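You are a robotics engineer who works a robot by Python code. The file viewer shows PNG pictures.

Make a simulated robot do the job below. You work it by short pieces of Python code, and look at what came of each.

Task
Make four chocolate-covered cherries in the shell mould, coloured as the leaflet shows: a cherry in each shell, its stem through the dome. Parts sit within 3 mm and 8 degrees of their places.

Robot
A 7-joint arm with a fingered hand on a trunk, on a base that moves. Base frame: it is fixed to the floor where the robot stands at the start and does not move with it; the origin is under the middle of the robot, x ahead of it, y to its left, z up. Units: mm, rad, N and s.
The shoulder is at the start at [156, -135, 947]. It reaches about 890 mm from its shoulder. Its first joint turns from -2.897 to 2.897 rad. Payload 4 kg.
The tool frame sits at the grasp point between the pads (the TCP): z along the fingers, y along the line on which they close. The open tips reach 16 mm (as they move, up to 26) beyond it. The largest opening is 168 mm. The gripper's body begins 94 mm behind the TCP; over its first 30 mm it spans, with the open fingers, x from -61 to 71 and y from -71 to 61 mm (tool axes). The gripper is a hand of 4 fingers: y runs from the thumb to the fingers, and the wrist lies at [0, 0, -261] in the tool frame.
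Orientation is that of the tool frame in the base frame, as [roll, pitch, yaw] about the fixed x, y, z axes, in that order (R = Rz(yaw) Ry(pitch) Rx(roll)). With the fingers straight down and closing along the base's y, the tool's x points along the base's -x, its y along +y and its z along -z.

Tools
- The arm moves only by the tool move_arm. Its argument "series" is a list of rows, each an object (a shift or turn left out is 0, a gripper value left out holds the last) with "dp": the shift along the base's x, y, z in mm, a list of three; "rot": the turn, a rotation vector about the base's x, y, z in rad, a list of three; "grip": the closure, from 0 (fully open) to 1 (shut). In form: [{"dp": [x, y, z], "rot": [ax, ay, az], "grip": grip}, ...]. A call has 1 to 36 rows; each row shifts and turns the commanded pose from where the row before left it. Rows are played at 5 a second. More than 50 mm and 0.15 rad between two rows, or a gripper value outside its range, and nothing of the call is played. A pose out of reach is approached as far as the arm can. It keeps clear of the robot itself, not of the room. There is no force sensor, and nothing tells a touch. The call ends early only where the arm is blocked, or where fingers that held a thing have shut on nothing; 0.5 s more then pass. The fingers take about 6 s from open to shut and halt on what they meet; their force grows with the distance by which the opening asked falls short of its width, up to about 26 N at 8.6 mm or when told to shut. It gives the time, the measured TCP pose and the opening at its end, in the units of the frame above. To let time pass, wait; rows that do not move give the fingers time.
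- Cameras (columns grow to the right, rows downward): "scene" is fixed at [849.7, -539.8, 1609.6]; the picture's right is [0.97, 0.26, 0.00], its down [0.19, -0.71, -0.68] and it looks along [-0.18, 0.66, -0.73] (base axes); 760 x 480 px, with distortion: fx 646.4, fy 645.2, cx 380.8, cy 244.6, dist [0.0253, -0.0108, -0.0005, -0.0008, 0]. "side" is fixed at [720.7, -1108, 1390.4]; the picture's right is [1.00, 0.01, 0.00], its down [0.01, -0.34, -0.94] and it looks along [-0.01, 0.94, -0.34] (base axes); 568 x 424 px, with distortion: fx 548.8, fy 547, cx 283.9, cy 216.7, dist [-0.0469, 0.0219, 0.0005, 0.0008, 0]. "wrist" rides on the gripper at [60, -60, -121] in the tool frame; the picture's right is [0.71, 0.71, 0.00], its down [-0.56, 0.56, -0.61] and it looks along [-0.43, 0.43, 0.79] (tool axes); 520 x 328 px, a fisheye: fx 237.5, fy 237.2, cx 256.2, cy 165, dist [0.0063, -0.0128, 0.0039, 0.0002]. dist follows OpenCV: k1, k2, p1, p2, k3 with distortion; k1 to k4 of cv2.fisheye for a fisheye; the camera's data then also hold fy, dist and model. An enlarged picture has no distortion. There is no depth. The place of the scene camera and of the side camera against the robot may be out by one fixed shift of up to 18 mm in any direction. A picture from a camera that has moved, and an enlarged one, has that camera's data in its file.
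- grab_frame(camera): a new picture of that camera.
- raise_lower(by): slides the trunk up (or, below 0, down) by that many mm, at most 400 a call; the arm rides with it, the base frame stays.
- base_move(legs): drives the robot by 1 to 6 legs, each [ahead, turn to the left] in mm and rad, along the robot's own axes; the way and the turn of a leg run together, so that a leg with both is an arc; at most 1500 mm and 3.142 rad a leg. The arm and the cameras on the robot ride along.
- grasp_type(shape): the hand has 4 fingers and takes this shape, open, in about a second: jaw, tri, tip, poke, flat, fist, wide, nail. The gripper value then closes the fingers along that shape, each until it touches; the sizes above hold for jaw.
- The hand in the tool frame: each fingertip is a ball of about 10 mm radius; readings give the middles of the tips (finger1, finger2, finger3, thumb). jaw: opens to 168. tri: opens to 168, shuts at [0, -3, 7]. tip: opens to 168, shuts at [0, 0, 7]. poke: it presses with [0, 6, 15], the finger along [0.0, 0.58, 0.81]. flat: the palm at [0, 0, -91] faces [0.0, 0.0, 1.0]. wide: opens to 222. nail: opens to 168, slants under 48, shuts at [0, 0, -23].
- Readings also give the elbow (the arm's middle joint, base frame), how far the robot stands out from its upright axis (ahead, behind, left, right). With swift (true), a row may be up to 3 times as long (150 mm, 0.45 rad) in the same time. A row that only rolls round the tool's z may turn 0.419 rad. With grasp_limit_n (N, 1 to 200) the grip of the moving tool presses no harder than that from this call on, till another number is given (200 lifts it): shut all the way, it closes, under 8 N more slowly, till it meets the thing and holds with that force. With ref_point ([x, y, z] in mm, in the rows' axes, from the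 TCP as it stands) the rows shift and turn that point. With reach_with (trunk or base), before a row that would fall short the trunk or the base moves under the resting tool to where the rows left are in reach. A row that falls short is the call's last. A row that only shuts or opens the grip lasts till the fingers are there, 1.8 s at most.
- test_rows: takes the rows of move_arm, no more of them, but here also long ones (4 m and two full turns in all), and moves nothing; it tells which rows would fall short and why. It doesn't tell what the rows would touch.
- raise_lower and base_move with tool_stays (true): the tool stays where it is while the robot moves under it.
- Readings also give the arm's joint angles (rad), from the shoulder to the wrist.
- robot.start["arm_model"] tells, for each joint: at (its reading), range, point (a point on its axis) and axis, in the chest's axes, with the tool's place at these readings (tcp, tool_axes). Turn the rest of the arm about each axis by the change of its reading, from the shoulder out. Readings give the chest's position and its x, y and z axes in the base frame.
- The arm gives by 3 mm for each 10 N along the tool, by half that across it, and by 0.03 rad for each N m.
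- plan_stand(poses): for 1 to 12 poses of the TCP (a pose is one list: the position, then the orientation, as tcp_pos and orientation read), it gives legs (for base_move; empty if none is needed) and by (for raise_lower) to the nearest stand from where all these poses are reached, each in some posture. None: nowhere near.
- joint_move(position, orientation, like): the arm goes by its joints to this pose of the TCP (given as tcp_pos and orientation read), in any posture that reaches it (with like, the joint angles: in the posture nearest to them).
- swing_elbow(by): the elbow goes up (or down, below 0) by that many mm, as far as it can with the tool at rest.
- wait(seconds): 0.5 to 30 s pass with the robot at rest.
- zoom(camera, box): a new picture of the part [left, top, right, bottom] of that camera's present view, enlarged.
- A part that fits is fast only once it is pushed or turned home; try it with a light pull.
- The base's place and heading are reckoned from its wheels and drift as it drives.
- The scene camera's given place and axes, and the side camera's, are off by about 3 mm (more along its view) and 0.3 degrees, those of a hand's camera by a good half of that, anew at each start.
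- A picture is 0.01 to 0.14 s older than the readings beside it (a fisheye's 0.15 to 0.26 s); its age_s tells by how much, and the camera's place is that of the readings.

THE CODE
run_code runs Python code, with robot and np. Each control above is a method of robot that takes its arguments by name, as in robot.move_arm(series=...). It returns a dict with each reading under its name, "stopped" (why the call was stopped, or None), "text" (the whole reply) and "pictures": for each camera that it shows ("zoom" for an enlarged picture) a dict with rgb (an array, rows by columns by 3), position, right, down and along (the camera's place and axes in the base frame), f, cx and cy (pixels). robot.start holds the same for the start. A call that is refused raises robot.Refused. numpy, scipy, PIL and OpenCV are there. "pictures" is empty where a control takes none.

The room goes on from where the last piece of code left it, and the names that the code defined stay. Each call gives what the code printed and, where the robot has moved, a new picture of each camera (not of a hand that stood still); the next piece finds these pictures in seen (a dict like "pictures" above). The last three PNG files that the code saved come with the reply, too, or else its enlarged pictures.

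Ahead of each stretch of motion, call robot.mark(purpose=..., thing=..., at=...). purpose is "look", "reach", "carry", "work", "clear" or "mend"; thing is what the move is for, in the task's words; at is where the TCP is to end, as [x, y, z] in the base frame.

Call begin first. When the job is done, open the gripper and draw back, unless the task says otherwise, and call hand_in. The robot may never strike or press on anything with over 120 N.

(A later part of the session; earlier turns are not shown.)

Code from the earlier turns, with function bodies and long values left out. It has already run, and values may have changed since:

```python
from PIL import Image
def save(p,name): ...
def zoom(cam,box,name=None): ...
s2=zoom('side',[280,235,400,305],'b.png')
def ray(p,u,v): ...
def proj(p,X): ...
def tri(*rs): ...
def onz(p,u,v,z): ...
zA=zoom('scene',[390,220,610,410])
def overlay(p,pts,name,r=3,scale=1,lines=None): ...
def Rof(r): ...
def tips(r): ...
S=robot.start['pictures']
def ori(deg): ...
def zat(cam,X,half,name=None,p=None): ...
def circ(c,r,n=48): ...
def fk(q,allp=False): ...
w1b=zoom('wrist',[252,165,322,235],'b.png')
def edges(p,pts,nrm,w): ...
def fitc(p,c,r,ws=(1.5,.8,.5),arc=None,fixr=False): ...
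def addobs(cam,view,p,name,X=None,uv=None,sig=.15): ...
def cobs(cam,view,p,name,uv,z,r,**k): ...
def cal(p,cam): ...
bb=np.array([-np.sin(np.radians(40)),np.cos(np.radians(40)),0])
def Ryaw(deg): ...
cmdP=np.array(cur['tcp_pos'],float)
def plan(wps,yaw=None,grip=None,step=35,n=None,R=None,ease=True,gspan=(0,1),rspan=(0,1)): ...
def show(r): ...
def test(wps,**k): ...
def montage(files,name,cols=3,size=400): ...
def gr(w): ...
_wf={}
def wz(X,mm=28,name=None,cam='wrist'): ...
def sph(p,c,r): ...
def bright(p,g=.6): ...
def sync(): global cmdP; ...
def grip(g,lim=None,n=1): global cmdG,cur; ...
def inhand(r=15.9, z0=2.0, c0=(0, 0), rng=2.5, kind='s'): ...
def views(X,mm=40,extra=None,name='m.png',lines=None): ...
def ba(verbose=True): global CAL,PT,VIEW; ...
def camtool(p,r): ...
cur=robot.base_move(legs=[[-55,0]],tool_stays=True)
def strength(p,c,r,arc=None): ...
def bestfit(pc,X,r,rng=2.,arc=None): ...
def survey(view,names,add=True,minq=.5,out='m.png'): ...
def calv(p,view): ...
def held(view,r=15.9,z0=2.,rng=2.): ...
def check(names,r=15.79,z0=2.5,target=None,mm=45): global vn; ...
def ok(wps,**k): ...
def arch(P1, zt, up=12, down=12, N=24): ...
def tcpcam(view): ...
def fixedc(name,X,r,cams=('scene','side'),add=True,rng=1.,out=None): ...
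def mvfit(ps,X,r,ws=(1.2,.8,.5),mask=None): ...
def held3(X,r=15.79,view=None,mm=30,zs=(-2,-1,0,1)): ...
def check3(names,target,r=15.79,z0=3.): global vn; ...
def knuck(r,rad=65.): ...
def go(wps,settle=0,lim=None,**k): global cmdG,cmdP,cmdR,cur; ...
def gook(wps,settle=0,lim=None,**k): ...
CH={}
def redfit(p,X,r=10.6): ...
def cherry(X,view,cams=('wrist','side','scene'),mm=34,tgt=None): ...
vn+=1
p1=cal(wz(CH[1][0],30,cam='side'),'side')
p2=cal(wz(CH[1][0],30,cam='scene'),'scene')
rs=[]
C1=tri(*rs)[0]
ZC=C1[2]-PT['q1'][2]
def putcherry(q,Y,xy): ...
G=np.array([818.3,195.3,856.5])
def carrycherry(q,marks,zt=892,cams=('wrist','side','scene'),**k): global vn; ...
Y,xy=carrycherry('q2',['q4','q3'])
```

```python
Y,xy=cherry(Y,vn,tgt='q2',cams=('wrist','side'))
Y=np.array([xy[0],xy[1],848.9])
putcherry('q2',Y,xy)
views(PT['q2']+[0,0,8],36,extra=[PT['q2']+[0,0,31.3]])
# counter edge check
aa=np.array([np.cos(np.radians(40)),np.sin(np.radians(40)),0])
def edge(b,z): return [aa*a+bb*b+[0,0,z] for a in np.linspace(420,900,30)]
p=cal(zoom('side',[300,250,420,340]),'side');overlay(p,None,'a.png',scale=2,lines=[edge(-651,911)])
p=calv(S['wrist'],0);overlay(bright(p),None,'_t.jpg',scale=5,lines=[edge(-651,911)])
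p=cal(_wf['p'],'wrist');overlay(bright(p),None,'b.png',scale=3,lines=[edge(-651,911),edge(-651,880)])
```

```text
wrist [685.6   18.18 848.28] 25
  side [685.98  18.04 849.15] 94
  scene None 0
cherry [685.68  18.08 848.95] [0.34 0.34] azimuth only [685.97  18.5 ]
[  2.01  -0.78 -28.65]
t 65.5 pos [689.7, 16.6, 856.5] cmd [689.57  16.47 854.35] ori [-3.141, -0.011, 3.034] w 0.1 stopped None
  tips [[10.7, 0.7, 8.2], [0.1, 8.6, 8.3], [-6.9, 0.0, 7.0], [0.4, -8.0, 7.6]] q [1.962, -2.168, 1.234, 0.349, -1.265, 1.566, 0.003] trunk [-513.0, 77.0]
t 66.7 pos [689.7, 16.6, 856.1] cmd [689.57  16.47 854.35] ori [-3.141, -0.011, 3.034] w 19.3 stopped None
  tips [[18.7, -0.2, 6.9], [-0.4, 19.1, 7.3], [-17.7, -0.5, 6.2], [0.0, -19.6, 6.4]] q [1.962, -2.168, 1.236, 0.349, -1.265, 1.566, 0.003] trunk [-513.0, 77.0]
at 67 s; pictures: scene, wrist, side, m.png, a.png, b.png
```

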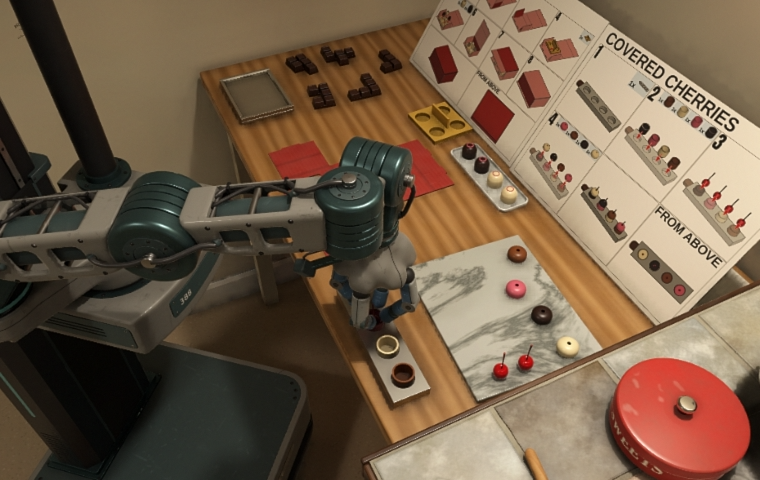

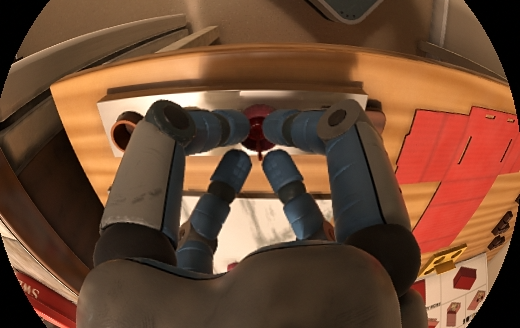

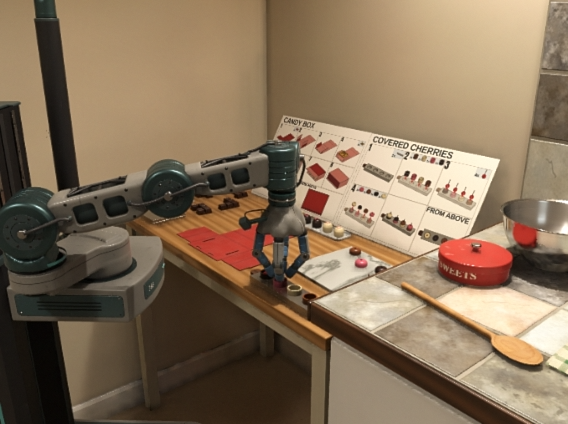

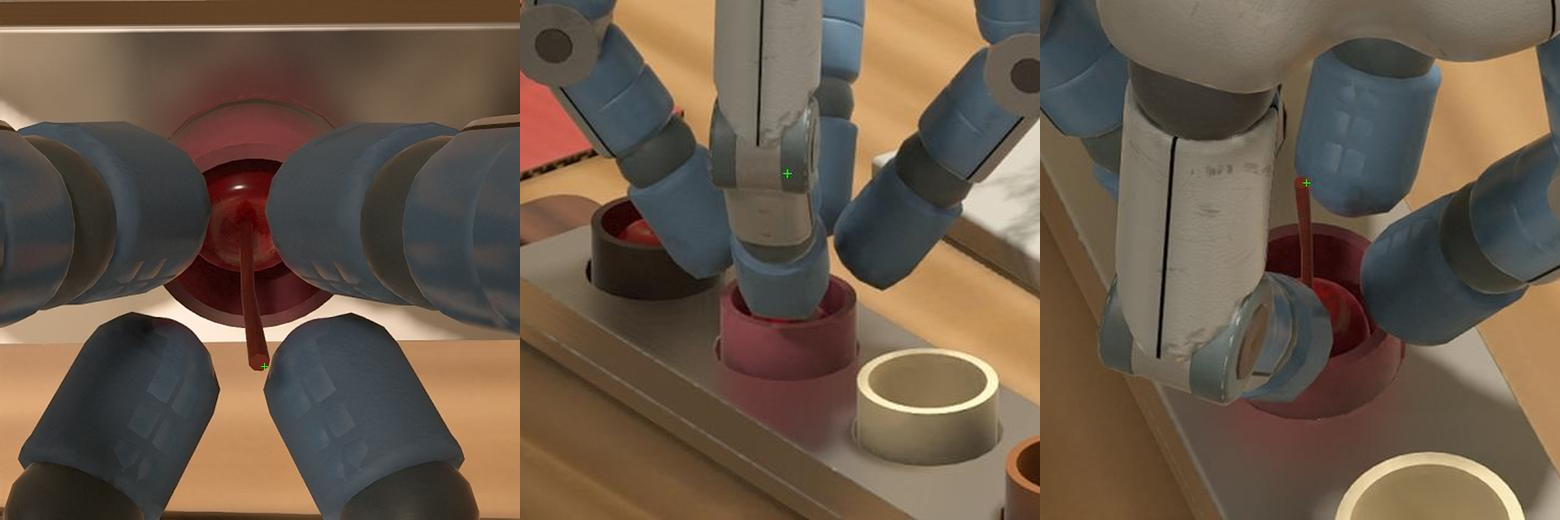

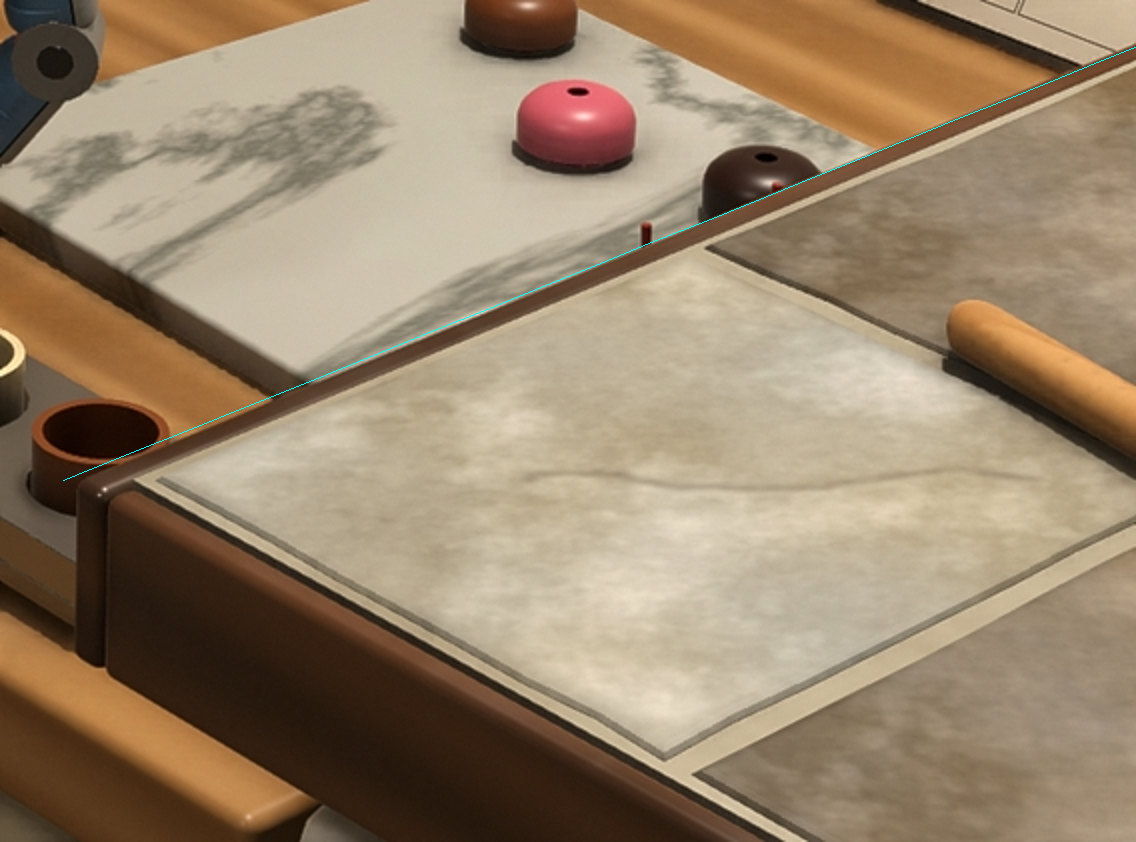

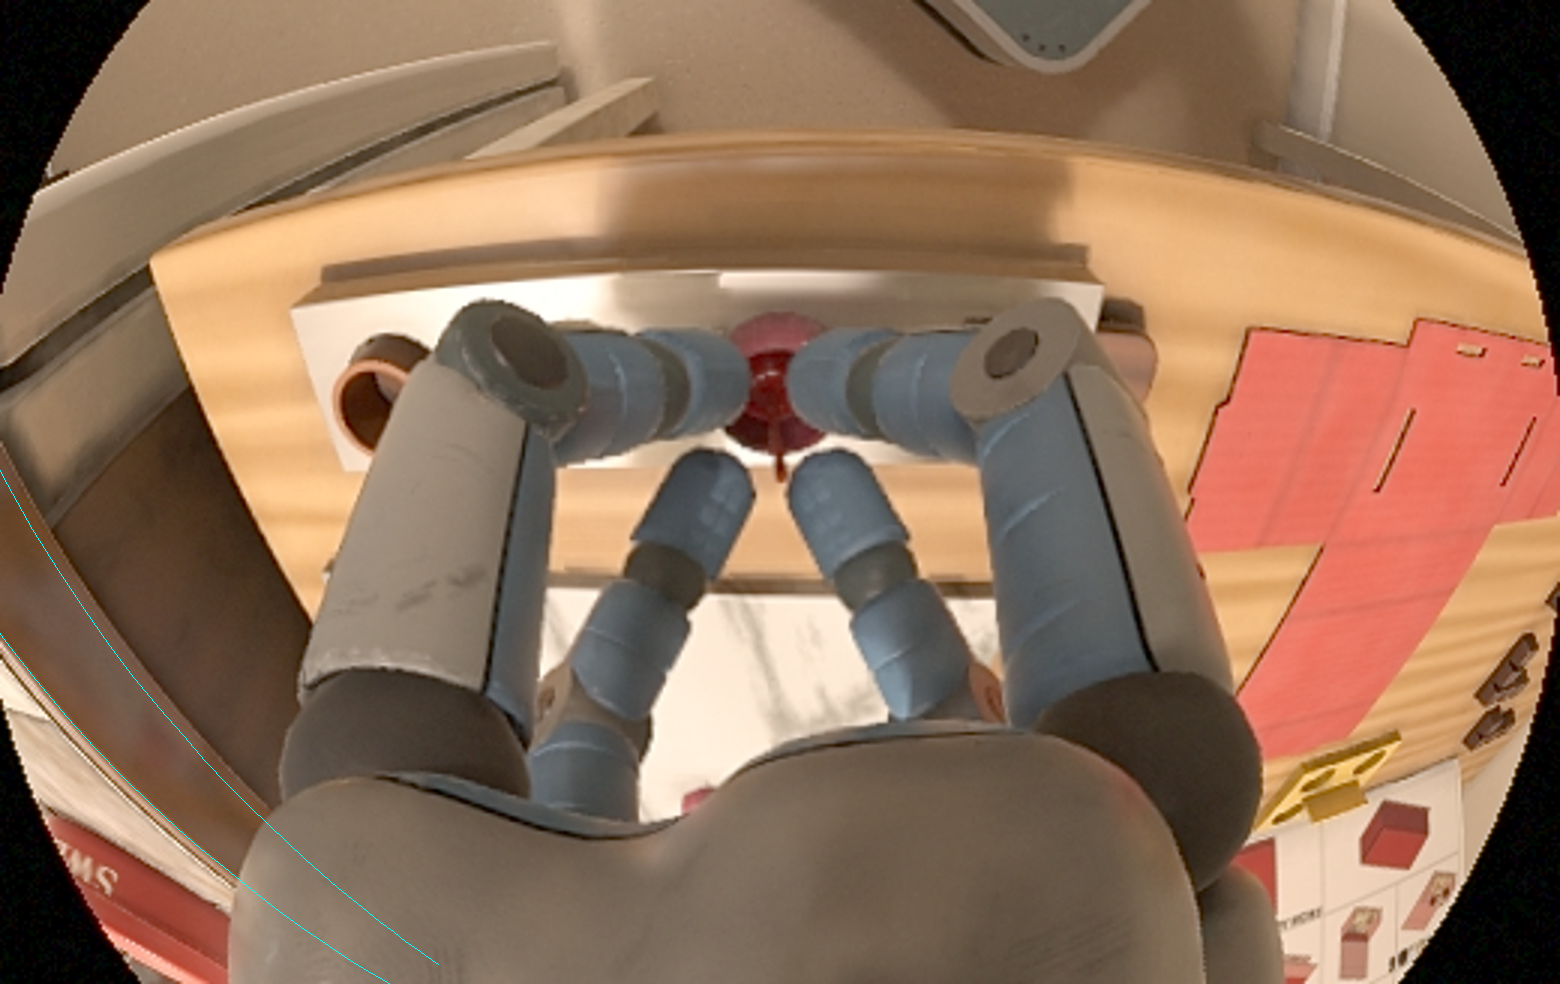

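```python
G=np.array([882.0,-16.8,856.5])
robot.mark(purpose='reach',thing='cherry',at=G.tolist())
gook(arch(G,896,up=28,down=26),step=18,settle=1)
views(G-[0,0,16],42)
q=wz(PT['q2']+[0,0,10],60,'b.png',cam='side')
```

```text
t 70.2 pos [882.0, -15.6, 858.7] cmd [882.  -16.8 856.5] ori [-3.141, -0.011, 3.034] w 18.8 stopped None
  tips [[18.9, -0.1, 6.0], [0.5, 18.2, 7.4], [-17.7, -0.5, 6.2], [0.0, -19.6, 6.4]] q [0.983, -1.112, 1.225, 0.361, -0.88, 1.567, -0.459] trunk [-513.0, 77.0]
at 70 s; pictures: scene, wrist, side, m.png, b.png
```

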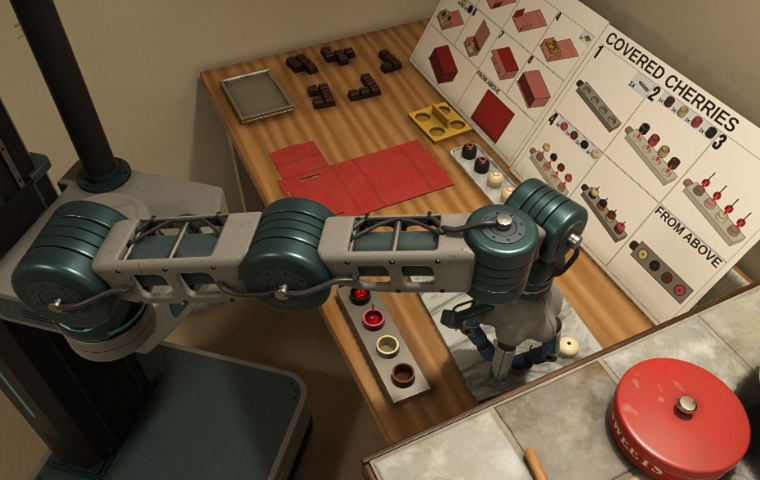

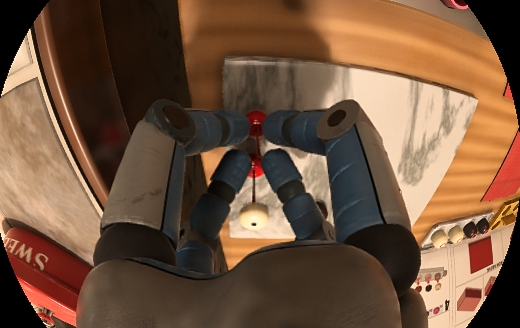

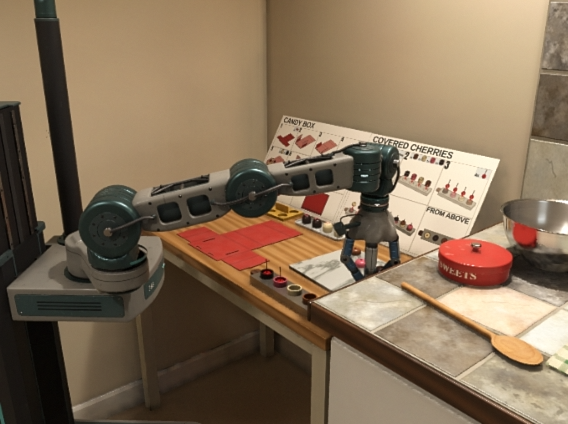

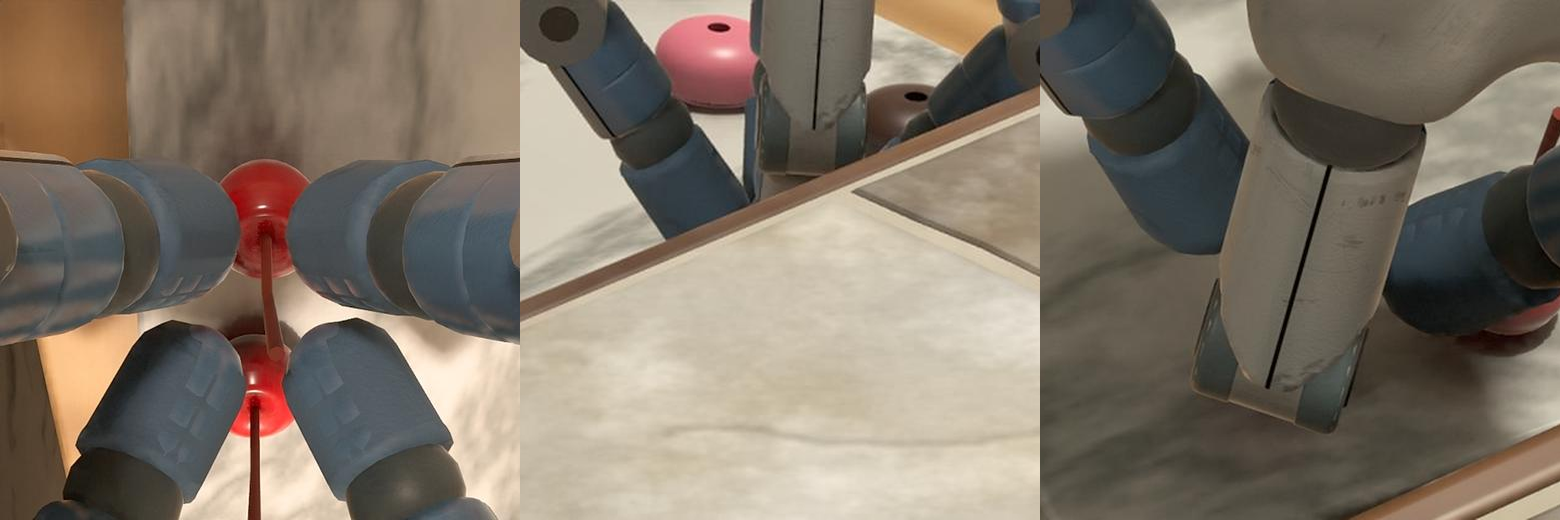

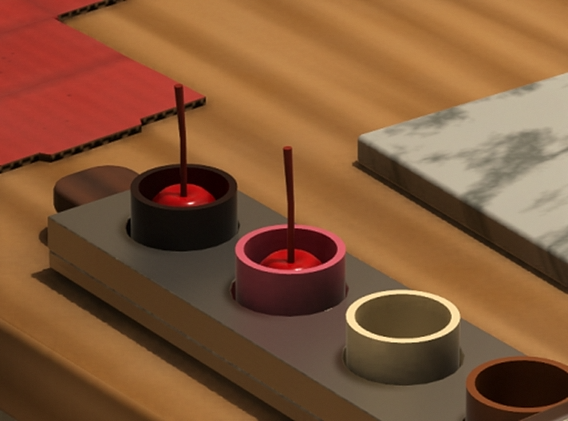

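```python
vn+=1;survey(vn,['dw'],out=None);w4=wz((CH[4][0]+CH[4][1])/2,35,'b.png');v4=vn
Y,xy=carrycherry('q3',['q1','q4'])
```

```text
dw [968.79  50.38 828.12] d [-1.35  0.22  0.  ] r 2.85 q 1.0 
t 71.5 pos [882.1, -15.9, 858.8] cmd [882.  -16.8 856.5] ori [-3.141, -0.011, 3.034] w 0.0 stopped None
  tips [[11.1, 0.2, 8.3], [-0.3, 9.8, 7.9], [-10.3, 0.6, 8.3], [-0.1, -9.4, 8.0]] q [0.983, -1.114, 1.223, 0.361, -0.88, 1.567, -0.457] trunk [-513.0, 77.0]
t 74.2 pos [719.5, -24.8, 883.9] cmd [719.75 -23.77 883.  ] ori [-3.141, -0.009, 3.034] w 0.0 stopped None
  tips [[11.0, 0.1, 9.0], [-0.2, 9.6, 8.9], [-10.4, 0.0, 9.7], [-0.1, -9.4, 8.0]] q [1.805, -1.946, 1.124, 0.457, -1.236, 1.567, -0.091] trunk [-513.0, 77.0]
q1 [655.    58.02 832.7 ] d [-0.39 -0.14  0.  ] r 15.84 q 0.96 
q4 [752.76 -62.53 832.85] d [-0.09 -0.4   0.  ] r 15.82 q 0.6 
cost 21.116563980217386
[ 0.28  0.42 -0.33  0.11 -0.03 -0.12] [719.9  -24.87 884.4 ]
  wrist [718.11 -25.57 847.42] 43
  side [719.46 -25.73 846.7 ] 108
  scene [719.24 -25.79 847.9 ] 47
cherry [719.04 -24.88 846.17] [0.45 0.43 0.22] azimuth only [719.21 -24.76]
[720.08 -23.31 832.98]
at 74 s; pictures: scene, wrist, side, b.png, a.png, m.png
```

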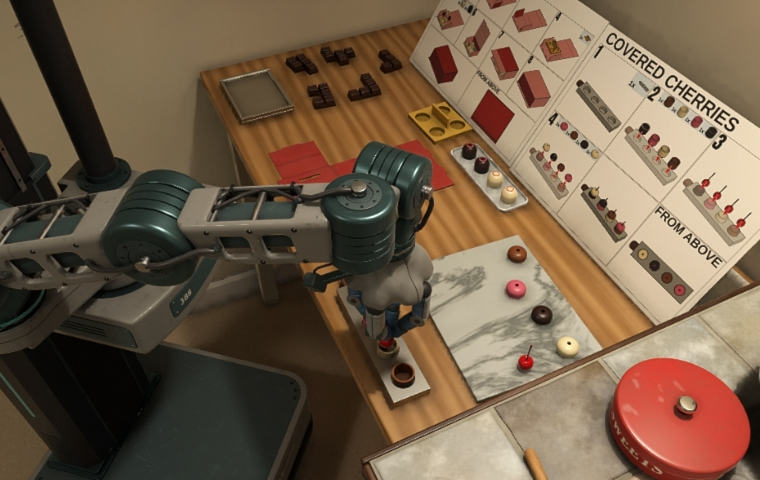

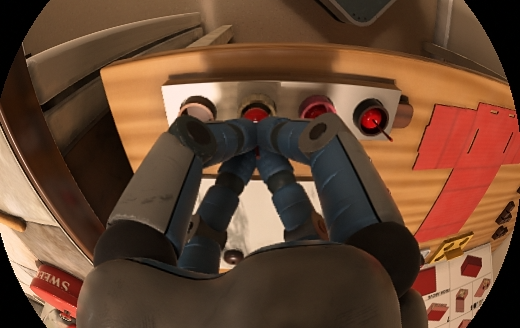

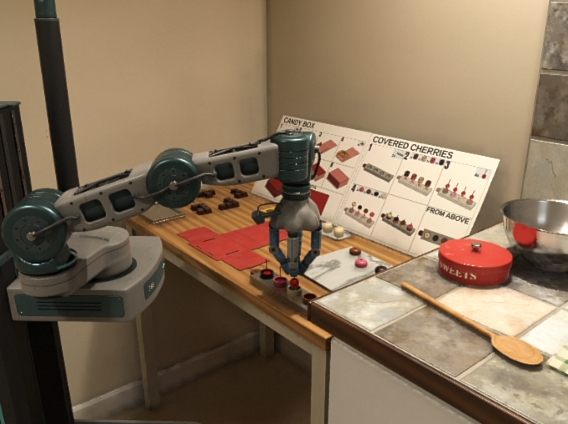

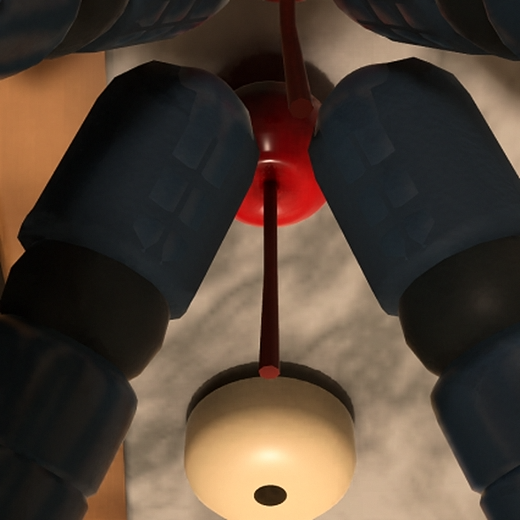

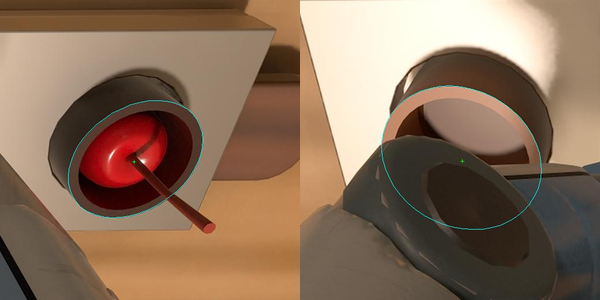

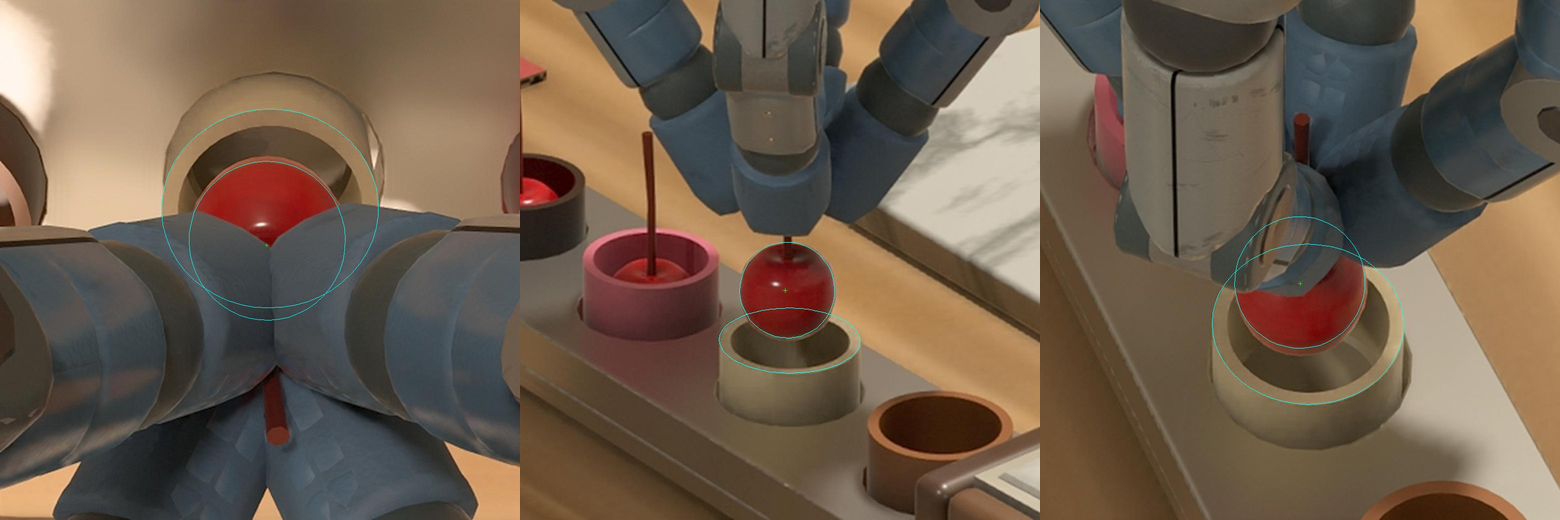

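```python
Y=np.array([719.2,-25.3,846.3])
putcherry('q3',Y,Y[:2])
views(PT['q3']+[0,0,8],36,extra=[PT['q3']+[0,0,31.3]])
print(tri(ray(calv(w4,v4),269,371),ray(cal(zA,'scene'),460,315),ray(calv(w1b,1),124,341)))
```

```text
[  0.88   1.99 -25.82]
t 75.4 pos [719.3, -20.8, 858.1] cmd [720.63 -21.78 857.18] ori [-3.141, -0.011, 3.034] w 0.0 stopped None
  tips [[11.0, 0.1, 9.0], [-0.2, 9.6, 8.9], [-10.4, 0.0, 9.7], [-0.1, -9.4, 8.0]] q [1.829, -1.972, 1.223, 0.361, -1.248, 1.567, -0.077] trunk [-513.0, 77.0]
t 76.4 pos [719.4, -20.8, 858.4] cmd [720.63 -21.78 857.18] ori [-3.141, -0.011, 3.034] w 17.7 stopped None
  tips [[17.3, 0.5, 6.3], [-0.2, 18.8, 7.0], [-18.8, -0.4, 6.8], [-0.1, -18.4, 6.6]] q [1.829, -1.972, 1.223, 0.361, -1.248, 1.567, -0.077] trunk [-513.0, 77.0]
(array([915.71,   6.93, 863.84]), [np.float64(0.12667422043358348), np.float64(0.15568134651747728), np.float64(0.2473494633896042)])
at 76 s; pictures: scene, wrist, side, m.png
```

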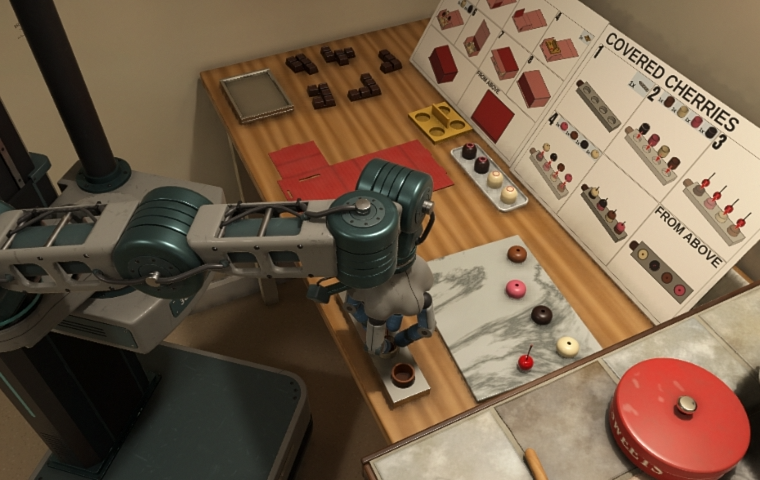

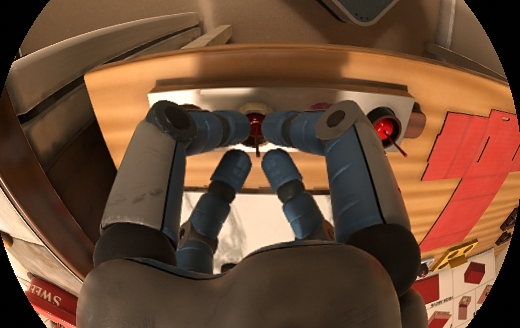

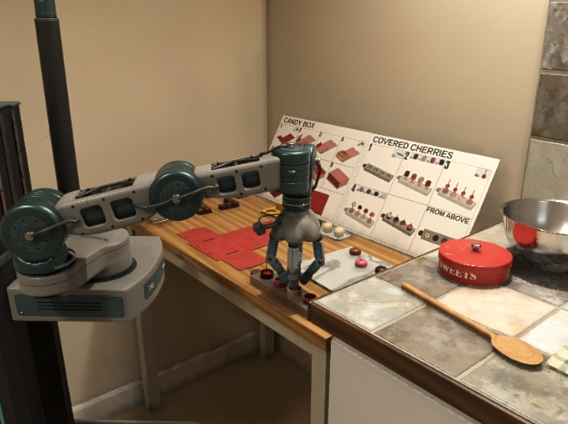

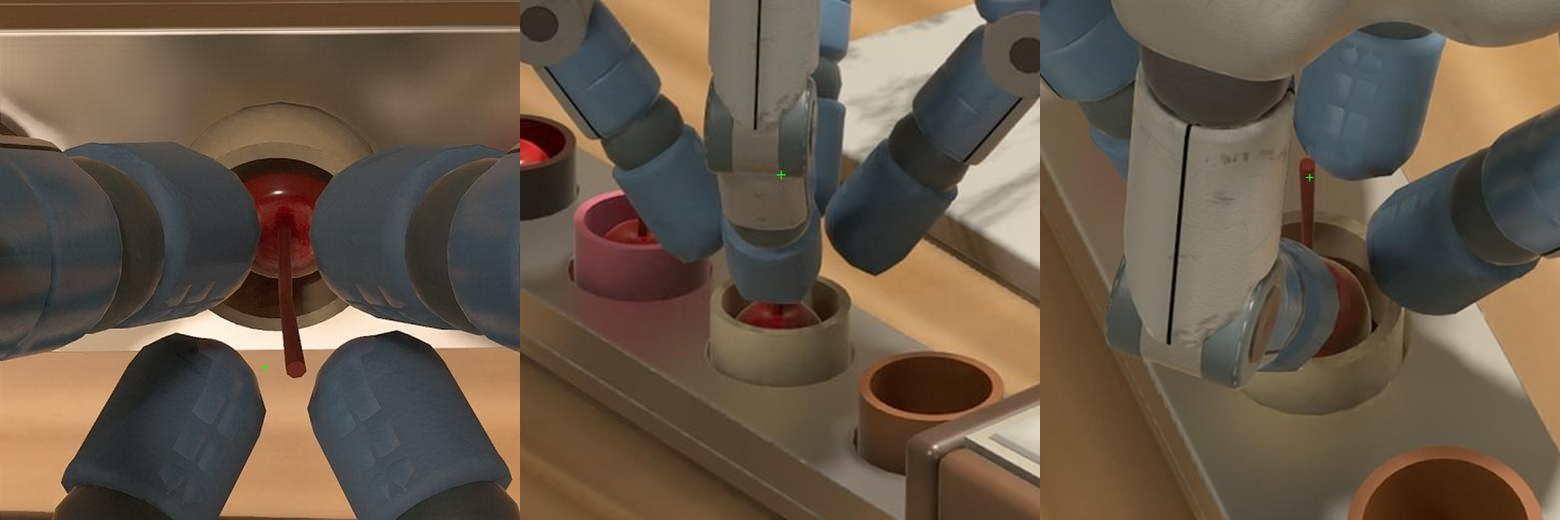

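```python
G=np.array([914.6,6.0,856.0])
robot.mark(purpose='reach',thing='cherry',at=G.tolist())
gook(arch(G,896,up=28,down=26),step=18,settle=1)
views(G-[0,0,16],42)
q=wz(PT['q2']+[0,0,10],70,'b.png',cam='side')
```

```text
t 79.9 pos [913.5, 5.7, 856.4] cmd [914.6   6.  856. ] ori [-3.141, -0.011, 3.034] w 17.7 stopped None
  tips [[17.3, 0.5, 6.3], [-0.2, 18.8, 7.0], [-18.8, -0.4, 6.8], [-0.1, -18.4, 6.6]] q [0.763, -0.897, 1.23, 0.356, -0.806, 1.567, -0.527] trunk [-513.0, 77.0]
at 80 s; pictures: scene, wrist, side, m.png, b.png
```

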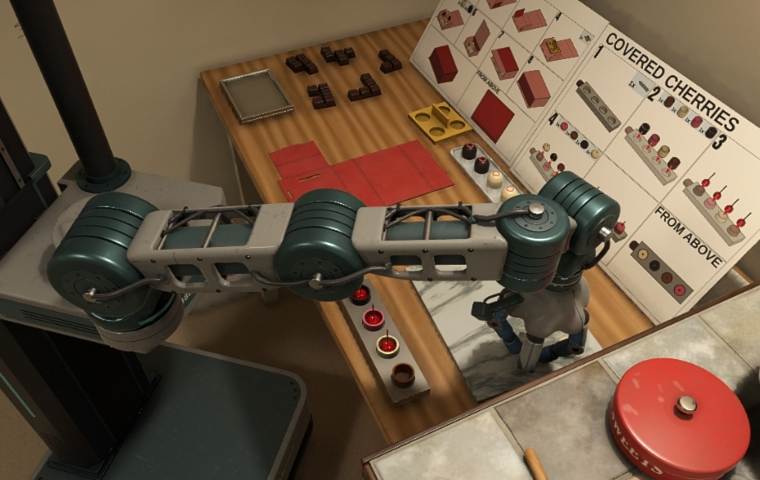

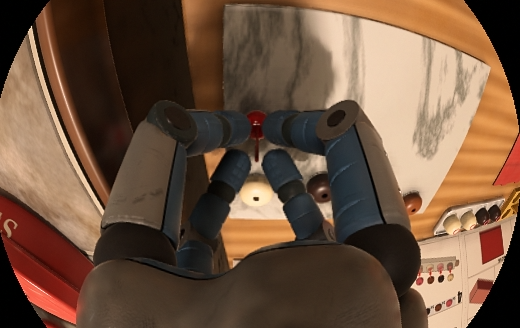

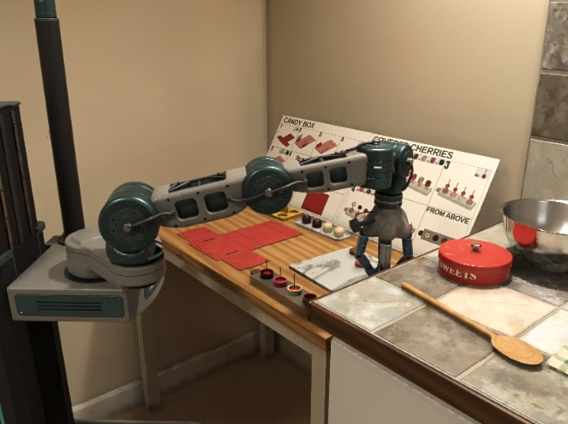

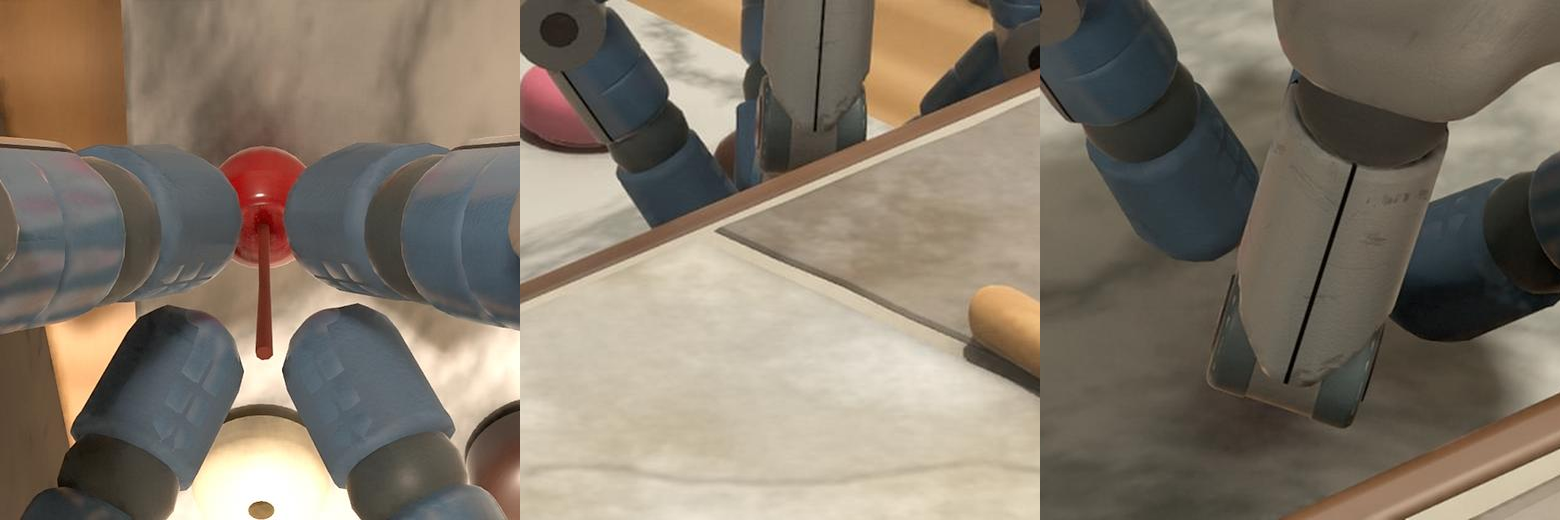

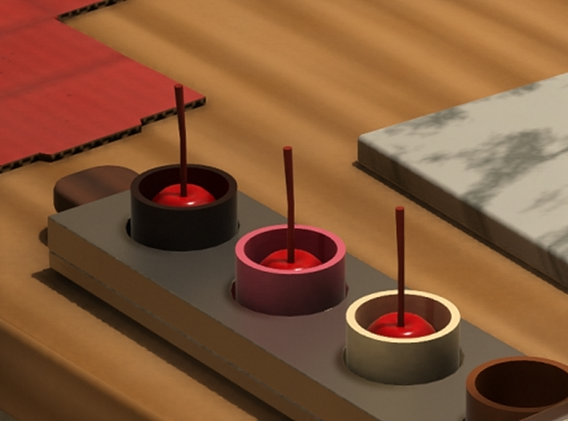

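```python
vn+=1;survey(vn,['dw','dd'],out=None)
Y,xy=carrycherry('q4',['q1','q2'])
```

```text
dw [968.84  48.95 828.18] d [-1.11 -1.2   0.  ] r 2.88 q 1.0 
dd [927.68  97.05 828.23] d [-0.96 -1.43  0.  ] r 2.85 q 1.0 
t 81.2 pos [913.4, 5.7, 856.4] cmd [914.6   6.  856. ] ori [-3.141, -0.011, 3.034] w 0.1 stopped None
  tips [[12.1, -0.2, 8.4], [0.1, 10.5, 8.6], [-12.3, 0.2, 8.0], [-0.3, -9.8, 8.0]] q [0.763, -0.897, 1.229, 0.356, -0.806, 1.566, -0.527] trunk [-513.0, 77.0]
t 84.0 pos [751.1, -61.0, 882.7] cmd [752.37 -62.66 883.  ] ori [-3.141, -0.009, 3.034] w 0.1 stopped None
  tips [[11.4, -1.0, 8.3], [0.1, 10.5, 8.6], [-11.0, 0.0, 8.3], [-0.3, -9.8, 8.0]] q [1.682, -1.759, 1.108, 0.473, -1.148, 1.569, -0.241] trunk [-513.0, 77.0]
q1 [655.47  56.12 832.78] d [ 0.14 -2.03  0.  ] r 15.71 q 0.99 
q2 [687.66  15.83 832.84] d [-0.26 -1.87  0.  ] r 15.7 q 0.98 
cost 22.863248821874528
[ 0.15  0.8   0.97  0.4  -0.06  0.2 ] [753.3  -61.55 885.89]
  wrist [752.41 -61.32 849.6 ] 19
  side [752.1  -62.27 848.43] 80
  scene [752.36 -62.84 849.2 ] 31
cherry [752.39 -61.49 848.13] [0.8  0.28 0.61] azimuth only [752.11 -61.57]
[752.68 -62.23 832.89]
at 84 s; pictures: scene, wrist, side, a.png, m.png
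```

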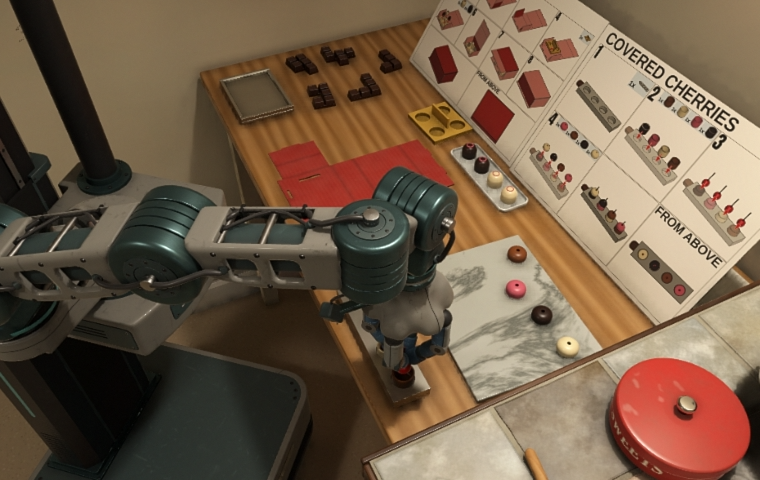

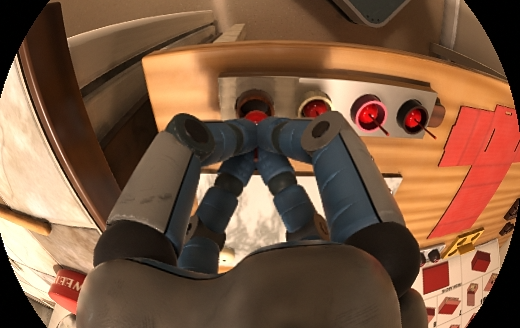

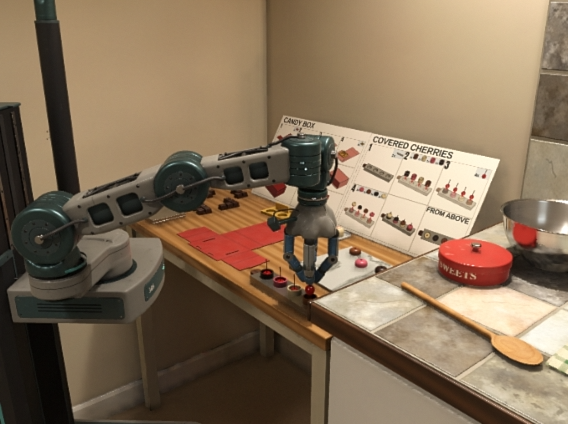

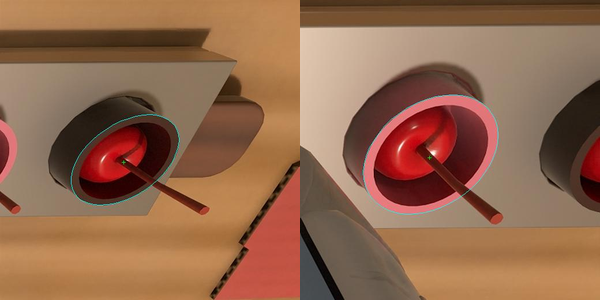

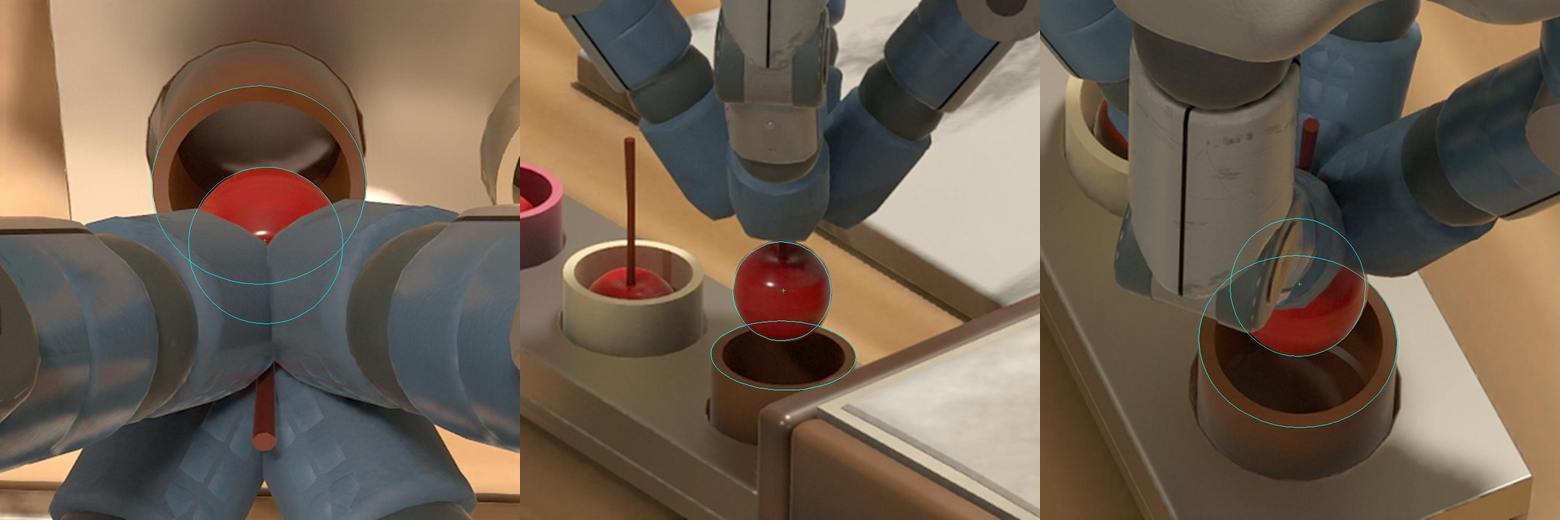

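```python
putcherry('q4',Y,xy)
views(PT['q4']+[0,0,8],36,extra=[PT['q4']+[0,0,31.3]])
ims=[]
for cam,n in (('side','dp'),('scene','dw'),('scene','dp')):
    p=cal(wz(PT[n]-[0,0,8],22,cam=cam),cam);u,v=proj(p,PT[n]-[0,0,8])[0];s=p['f']/np.linalg.norm(PT[n]-p['position'])*21
    overlay(bright(p,.55),None,'_t.jpg',scale=4,lines=[circ(PT[n]-[0,0,d],r)[24:30] for d,r in ((6,15.8),(13.3,15.8),(17.2,12.5))])
    ims.append(Image.open('_t.jpg').crop([int(4*x) for x in (u-s,v-s,u+s,v+s)]))
montage(ims,'a.png',size=560)
print({n:PT[n] for n in PT if n[0] in 'dq'})
print('slab',tri(ray(cal(zA,'scene'),141,121),ray(cal(s2,'side'),42,187))[0],tri(ray(cal(zA,'scene'),426,38),ray(cal(s2,'side'),338,98))[0],PT['sp'])
```

```text
[  0.43  -0.7  -27.75]
t 85.3 pos [753.4, -62.4, 857.0] cmd [752.8  -63.36 855.25] ori [-3.141, -0.011, 3.034] w 0.1 stopped None
  tips [[11.4, -1.0, 8.3], [0.1, 10.5, 8.6], [-11.0, 0.0, 8.3], [-0.3, -9.8, 8.0]] q [1.717, -1.785, 1.213, 0.37, -1.168, 1.567, -0.232] trunk [-513.0, 77.0]
t 86.3 pos [753.6, -62.5, 857.1] cmd [752.8  -63.36 855.25] ori [-3.141, -0.011, 3.034] w 17.9 stopped None
  tips [[19.0, 0.0, 7.4], [0.0, 19.6, 7.1], [-18.8, 0.1, 7.4], [-0.2, -18.6, 7.5]] q [1.717, -1.787, 1.213, 0.37, -1.168, 1.567, -0.232] trunk [-513.0, 77.0]
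{'dd': array([928.58,  98.34, 828.1 ]), 'dm': array([877.79, 213.02, 828.1 ]), 'dp': array([884.78, 138.81, 828.07]), 'dw': array([969.87,  49.98, 828.04]), 'q1': array([655.31,  58.15, 832.66]), 'q2': array([687.84,  17.63, 832.74]), 'q3': array([720.01, -23.37, 832.88]), 'q4': array([752.68, -62.23, 832.89])}
slab [706.16 142.7  810.06] [874.3  264.78 810.45] [835.23  14.19 835.02]
at 86 s; pictures: scene, wrist, side, m.png, a.png
```

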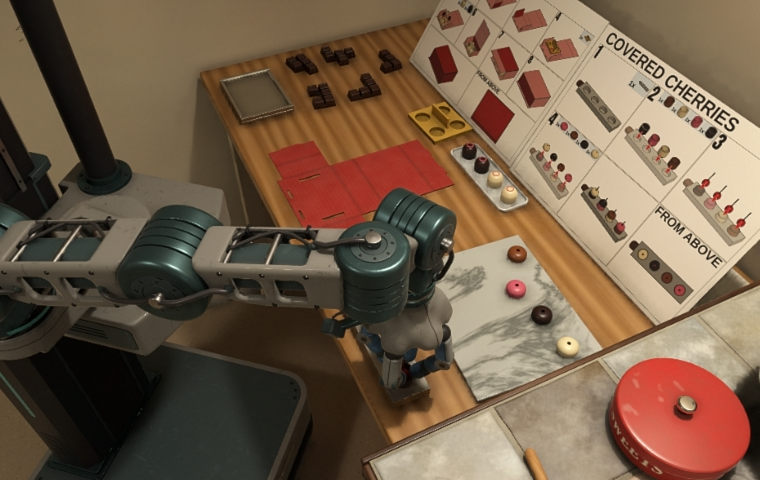

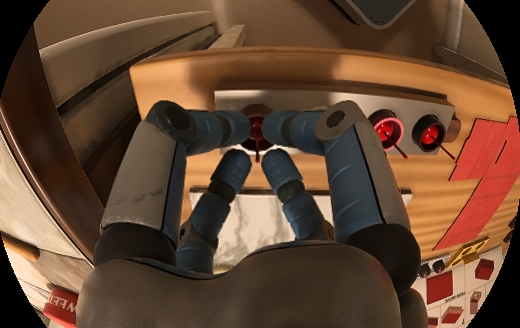

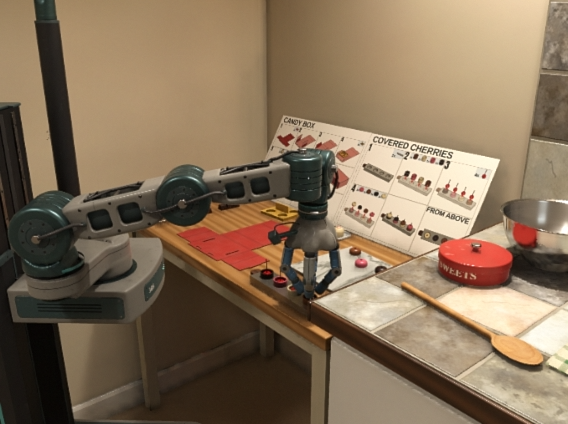

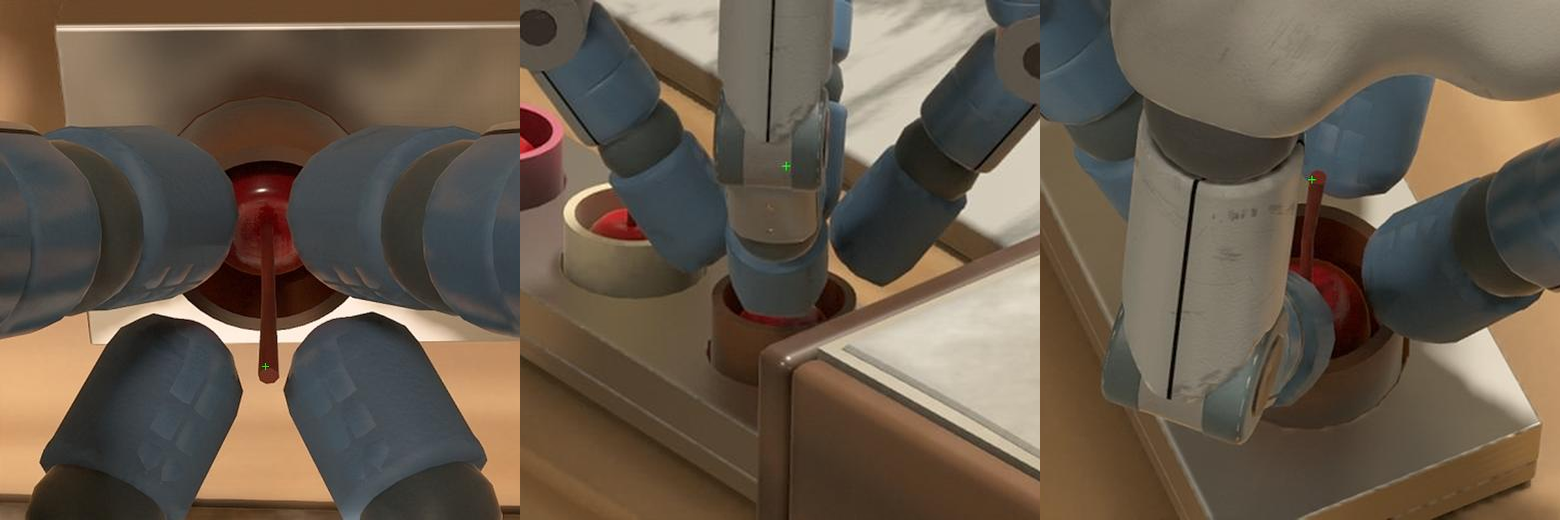

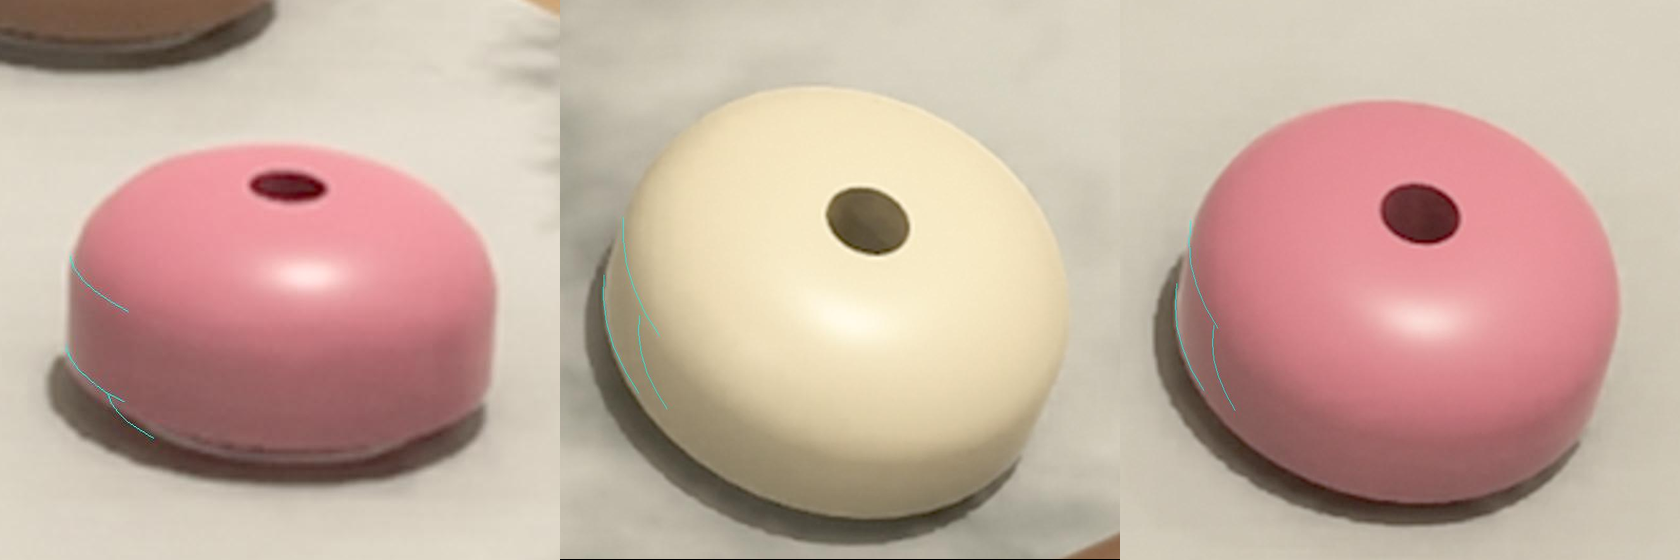

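```python
vn+=1;survey(vn,['q1'],out=None);ws4=wz(PT['q4']+[0,0,25],20);vs4=vn
G=PT['dp']+[-.3,-.5,-.3]
robot.mark(purpose='reach',thing='pink dome',at=G.tolist())
gook(arch(G,892,up=26,down=26),grip=gr(44),gspan=(.15,1),step=18,settle=2)
vn+=1;survey(vn,['dp'],out=None);ba(False);print(tcpcam(vn),PT['dp'])
views(G-[0,0,8],45,extra=tips(cur))
q=wz((PT['q2']+PT['q3'])/2+[0,0,10],75,'b.png',cam='side')
```

```text
q1 [655.02  58.91 832.66] d [-0.29  0.76  0.  ] r 15.82 q 0.98 
t 90.6 pos [884.6, 139.1, 830.6] cmd [884.48 138.31 827.77] ori [-3.141, -0.011, 3.034] w 43.6 stopped None
  tips [[31.7, -0.1, 6.4], [0.2, 30.7, 7.4], [-31.6, 0.2, 6.8], [0.6, -32.1, 7.0]] q [0.695, -1.089, 1.309, 0.281, -0.689, 1.56, -0.384] trunk [-513.0, 77.0]
dp [885.18 138.81 828.07] d [0.4 0.  0. ] r 2.95 q 1.0 
cost 23.032186760589646
[885.17 137.99 831.4 ] [884.82 138.79 828.12]
at 91 s; pictures: scene, wrist, side, m.png, b.png
```

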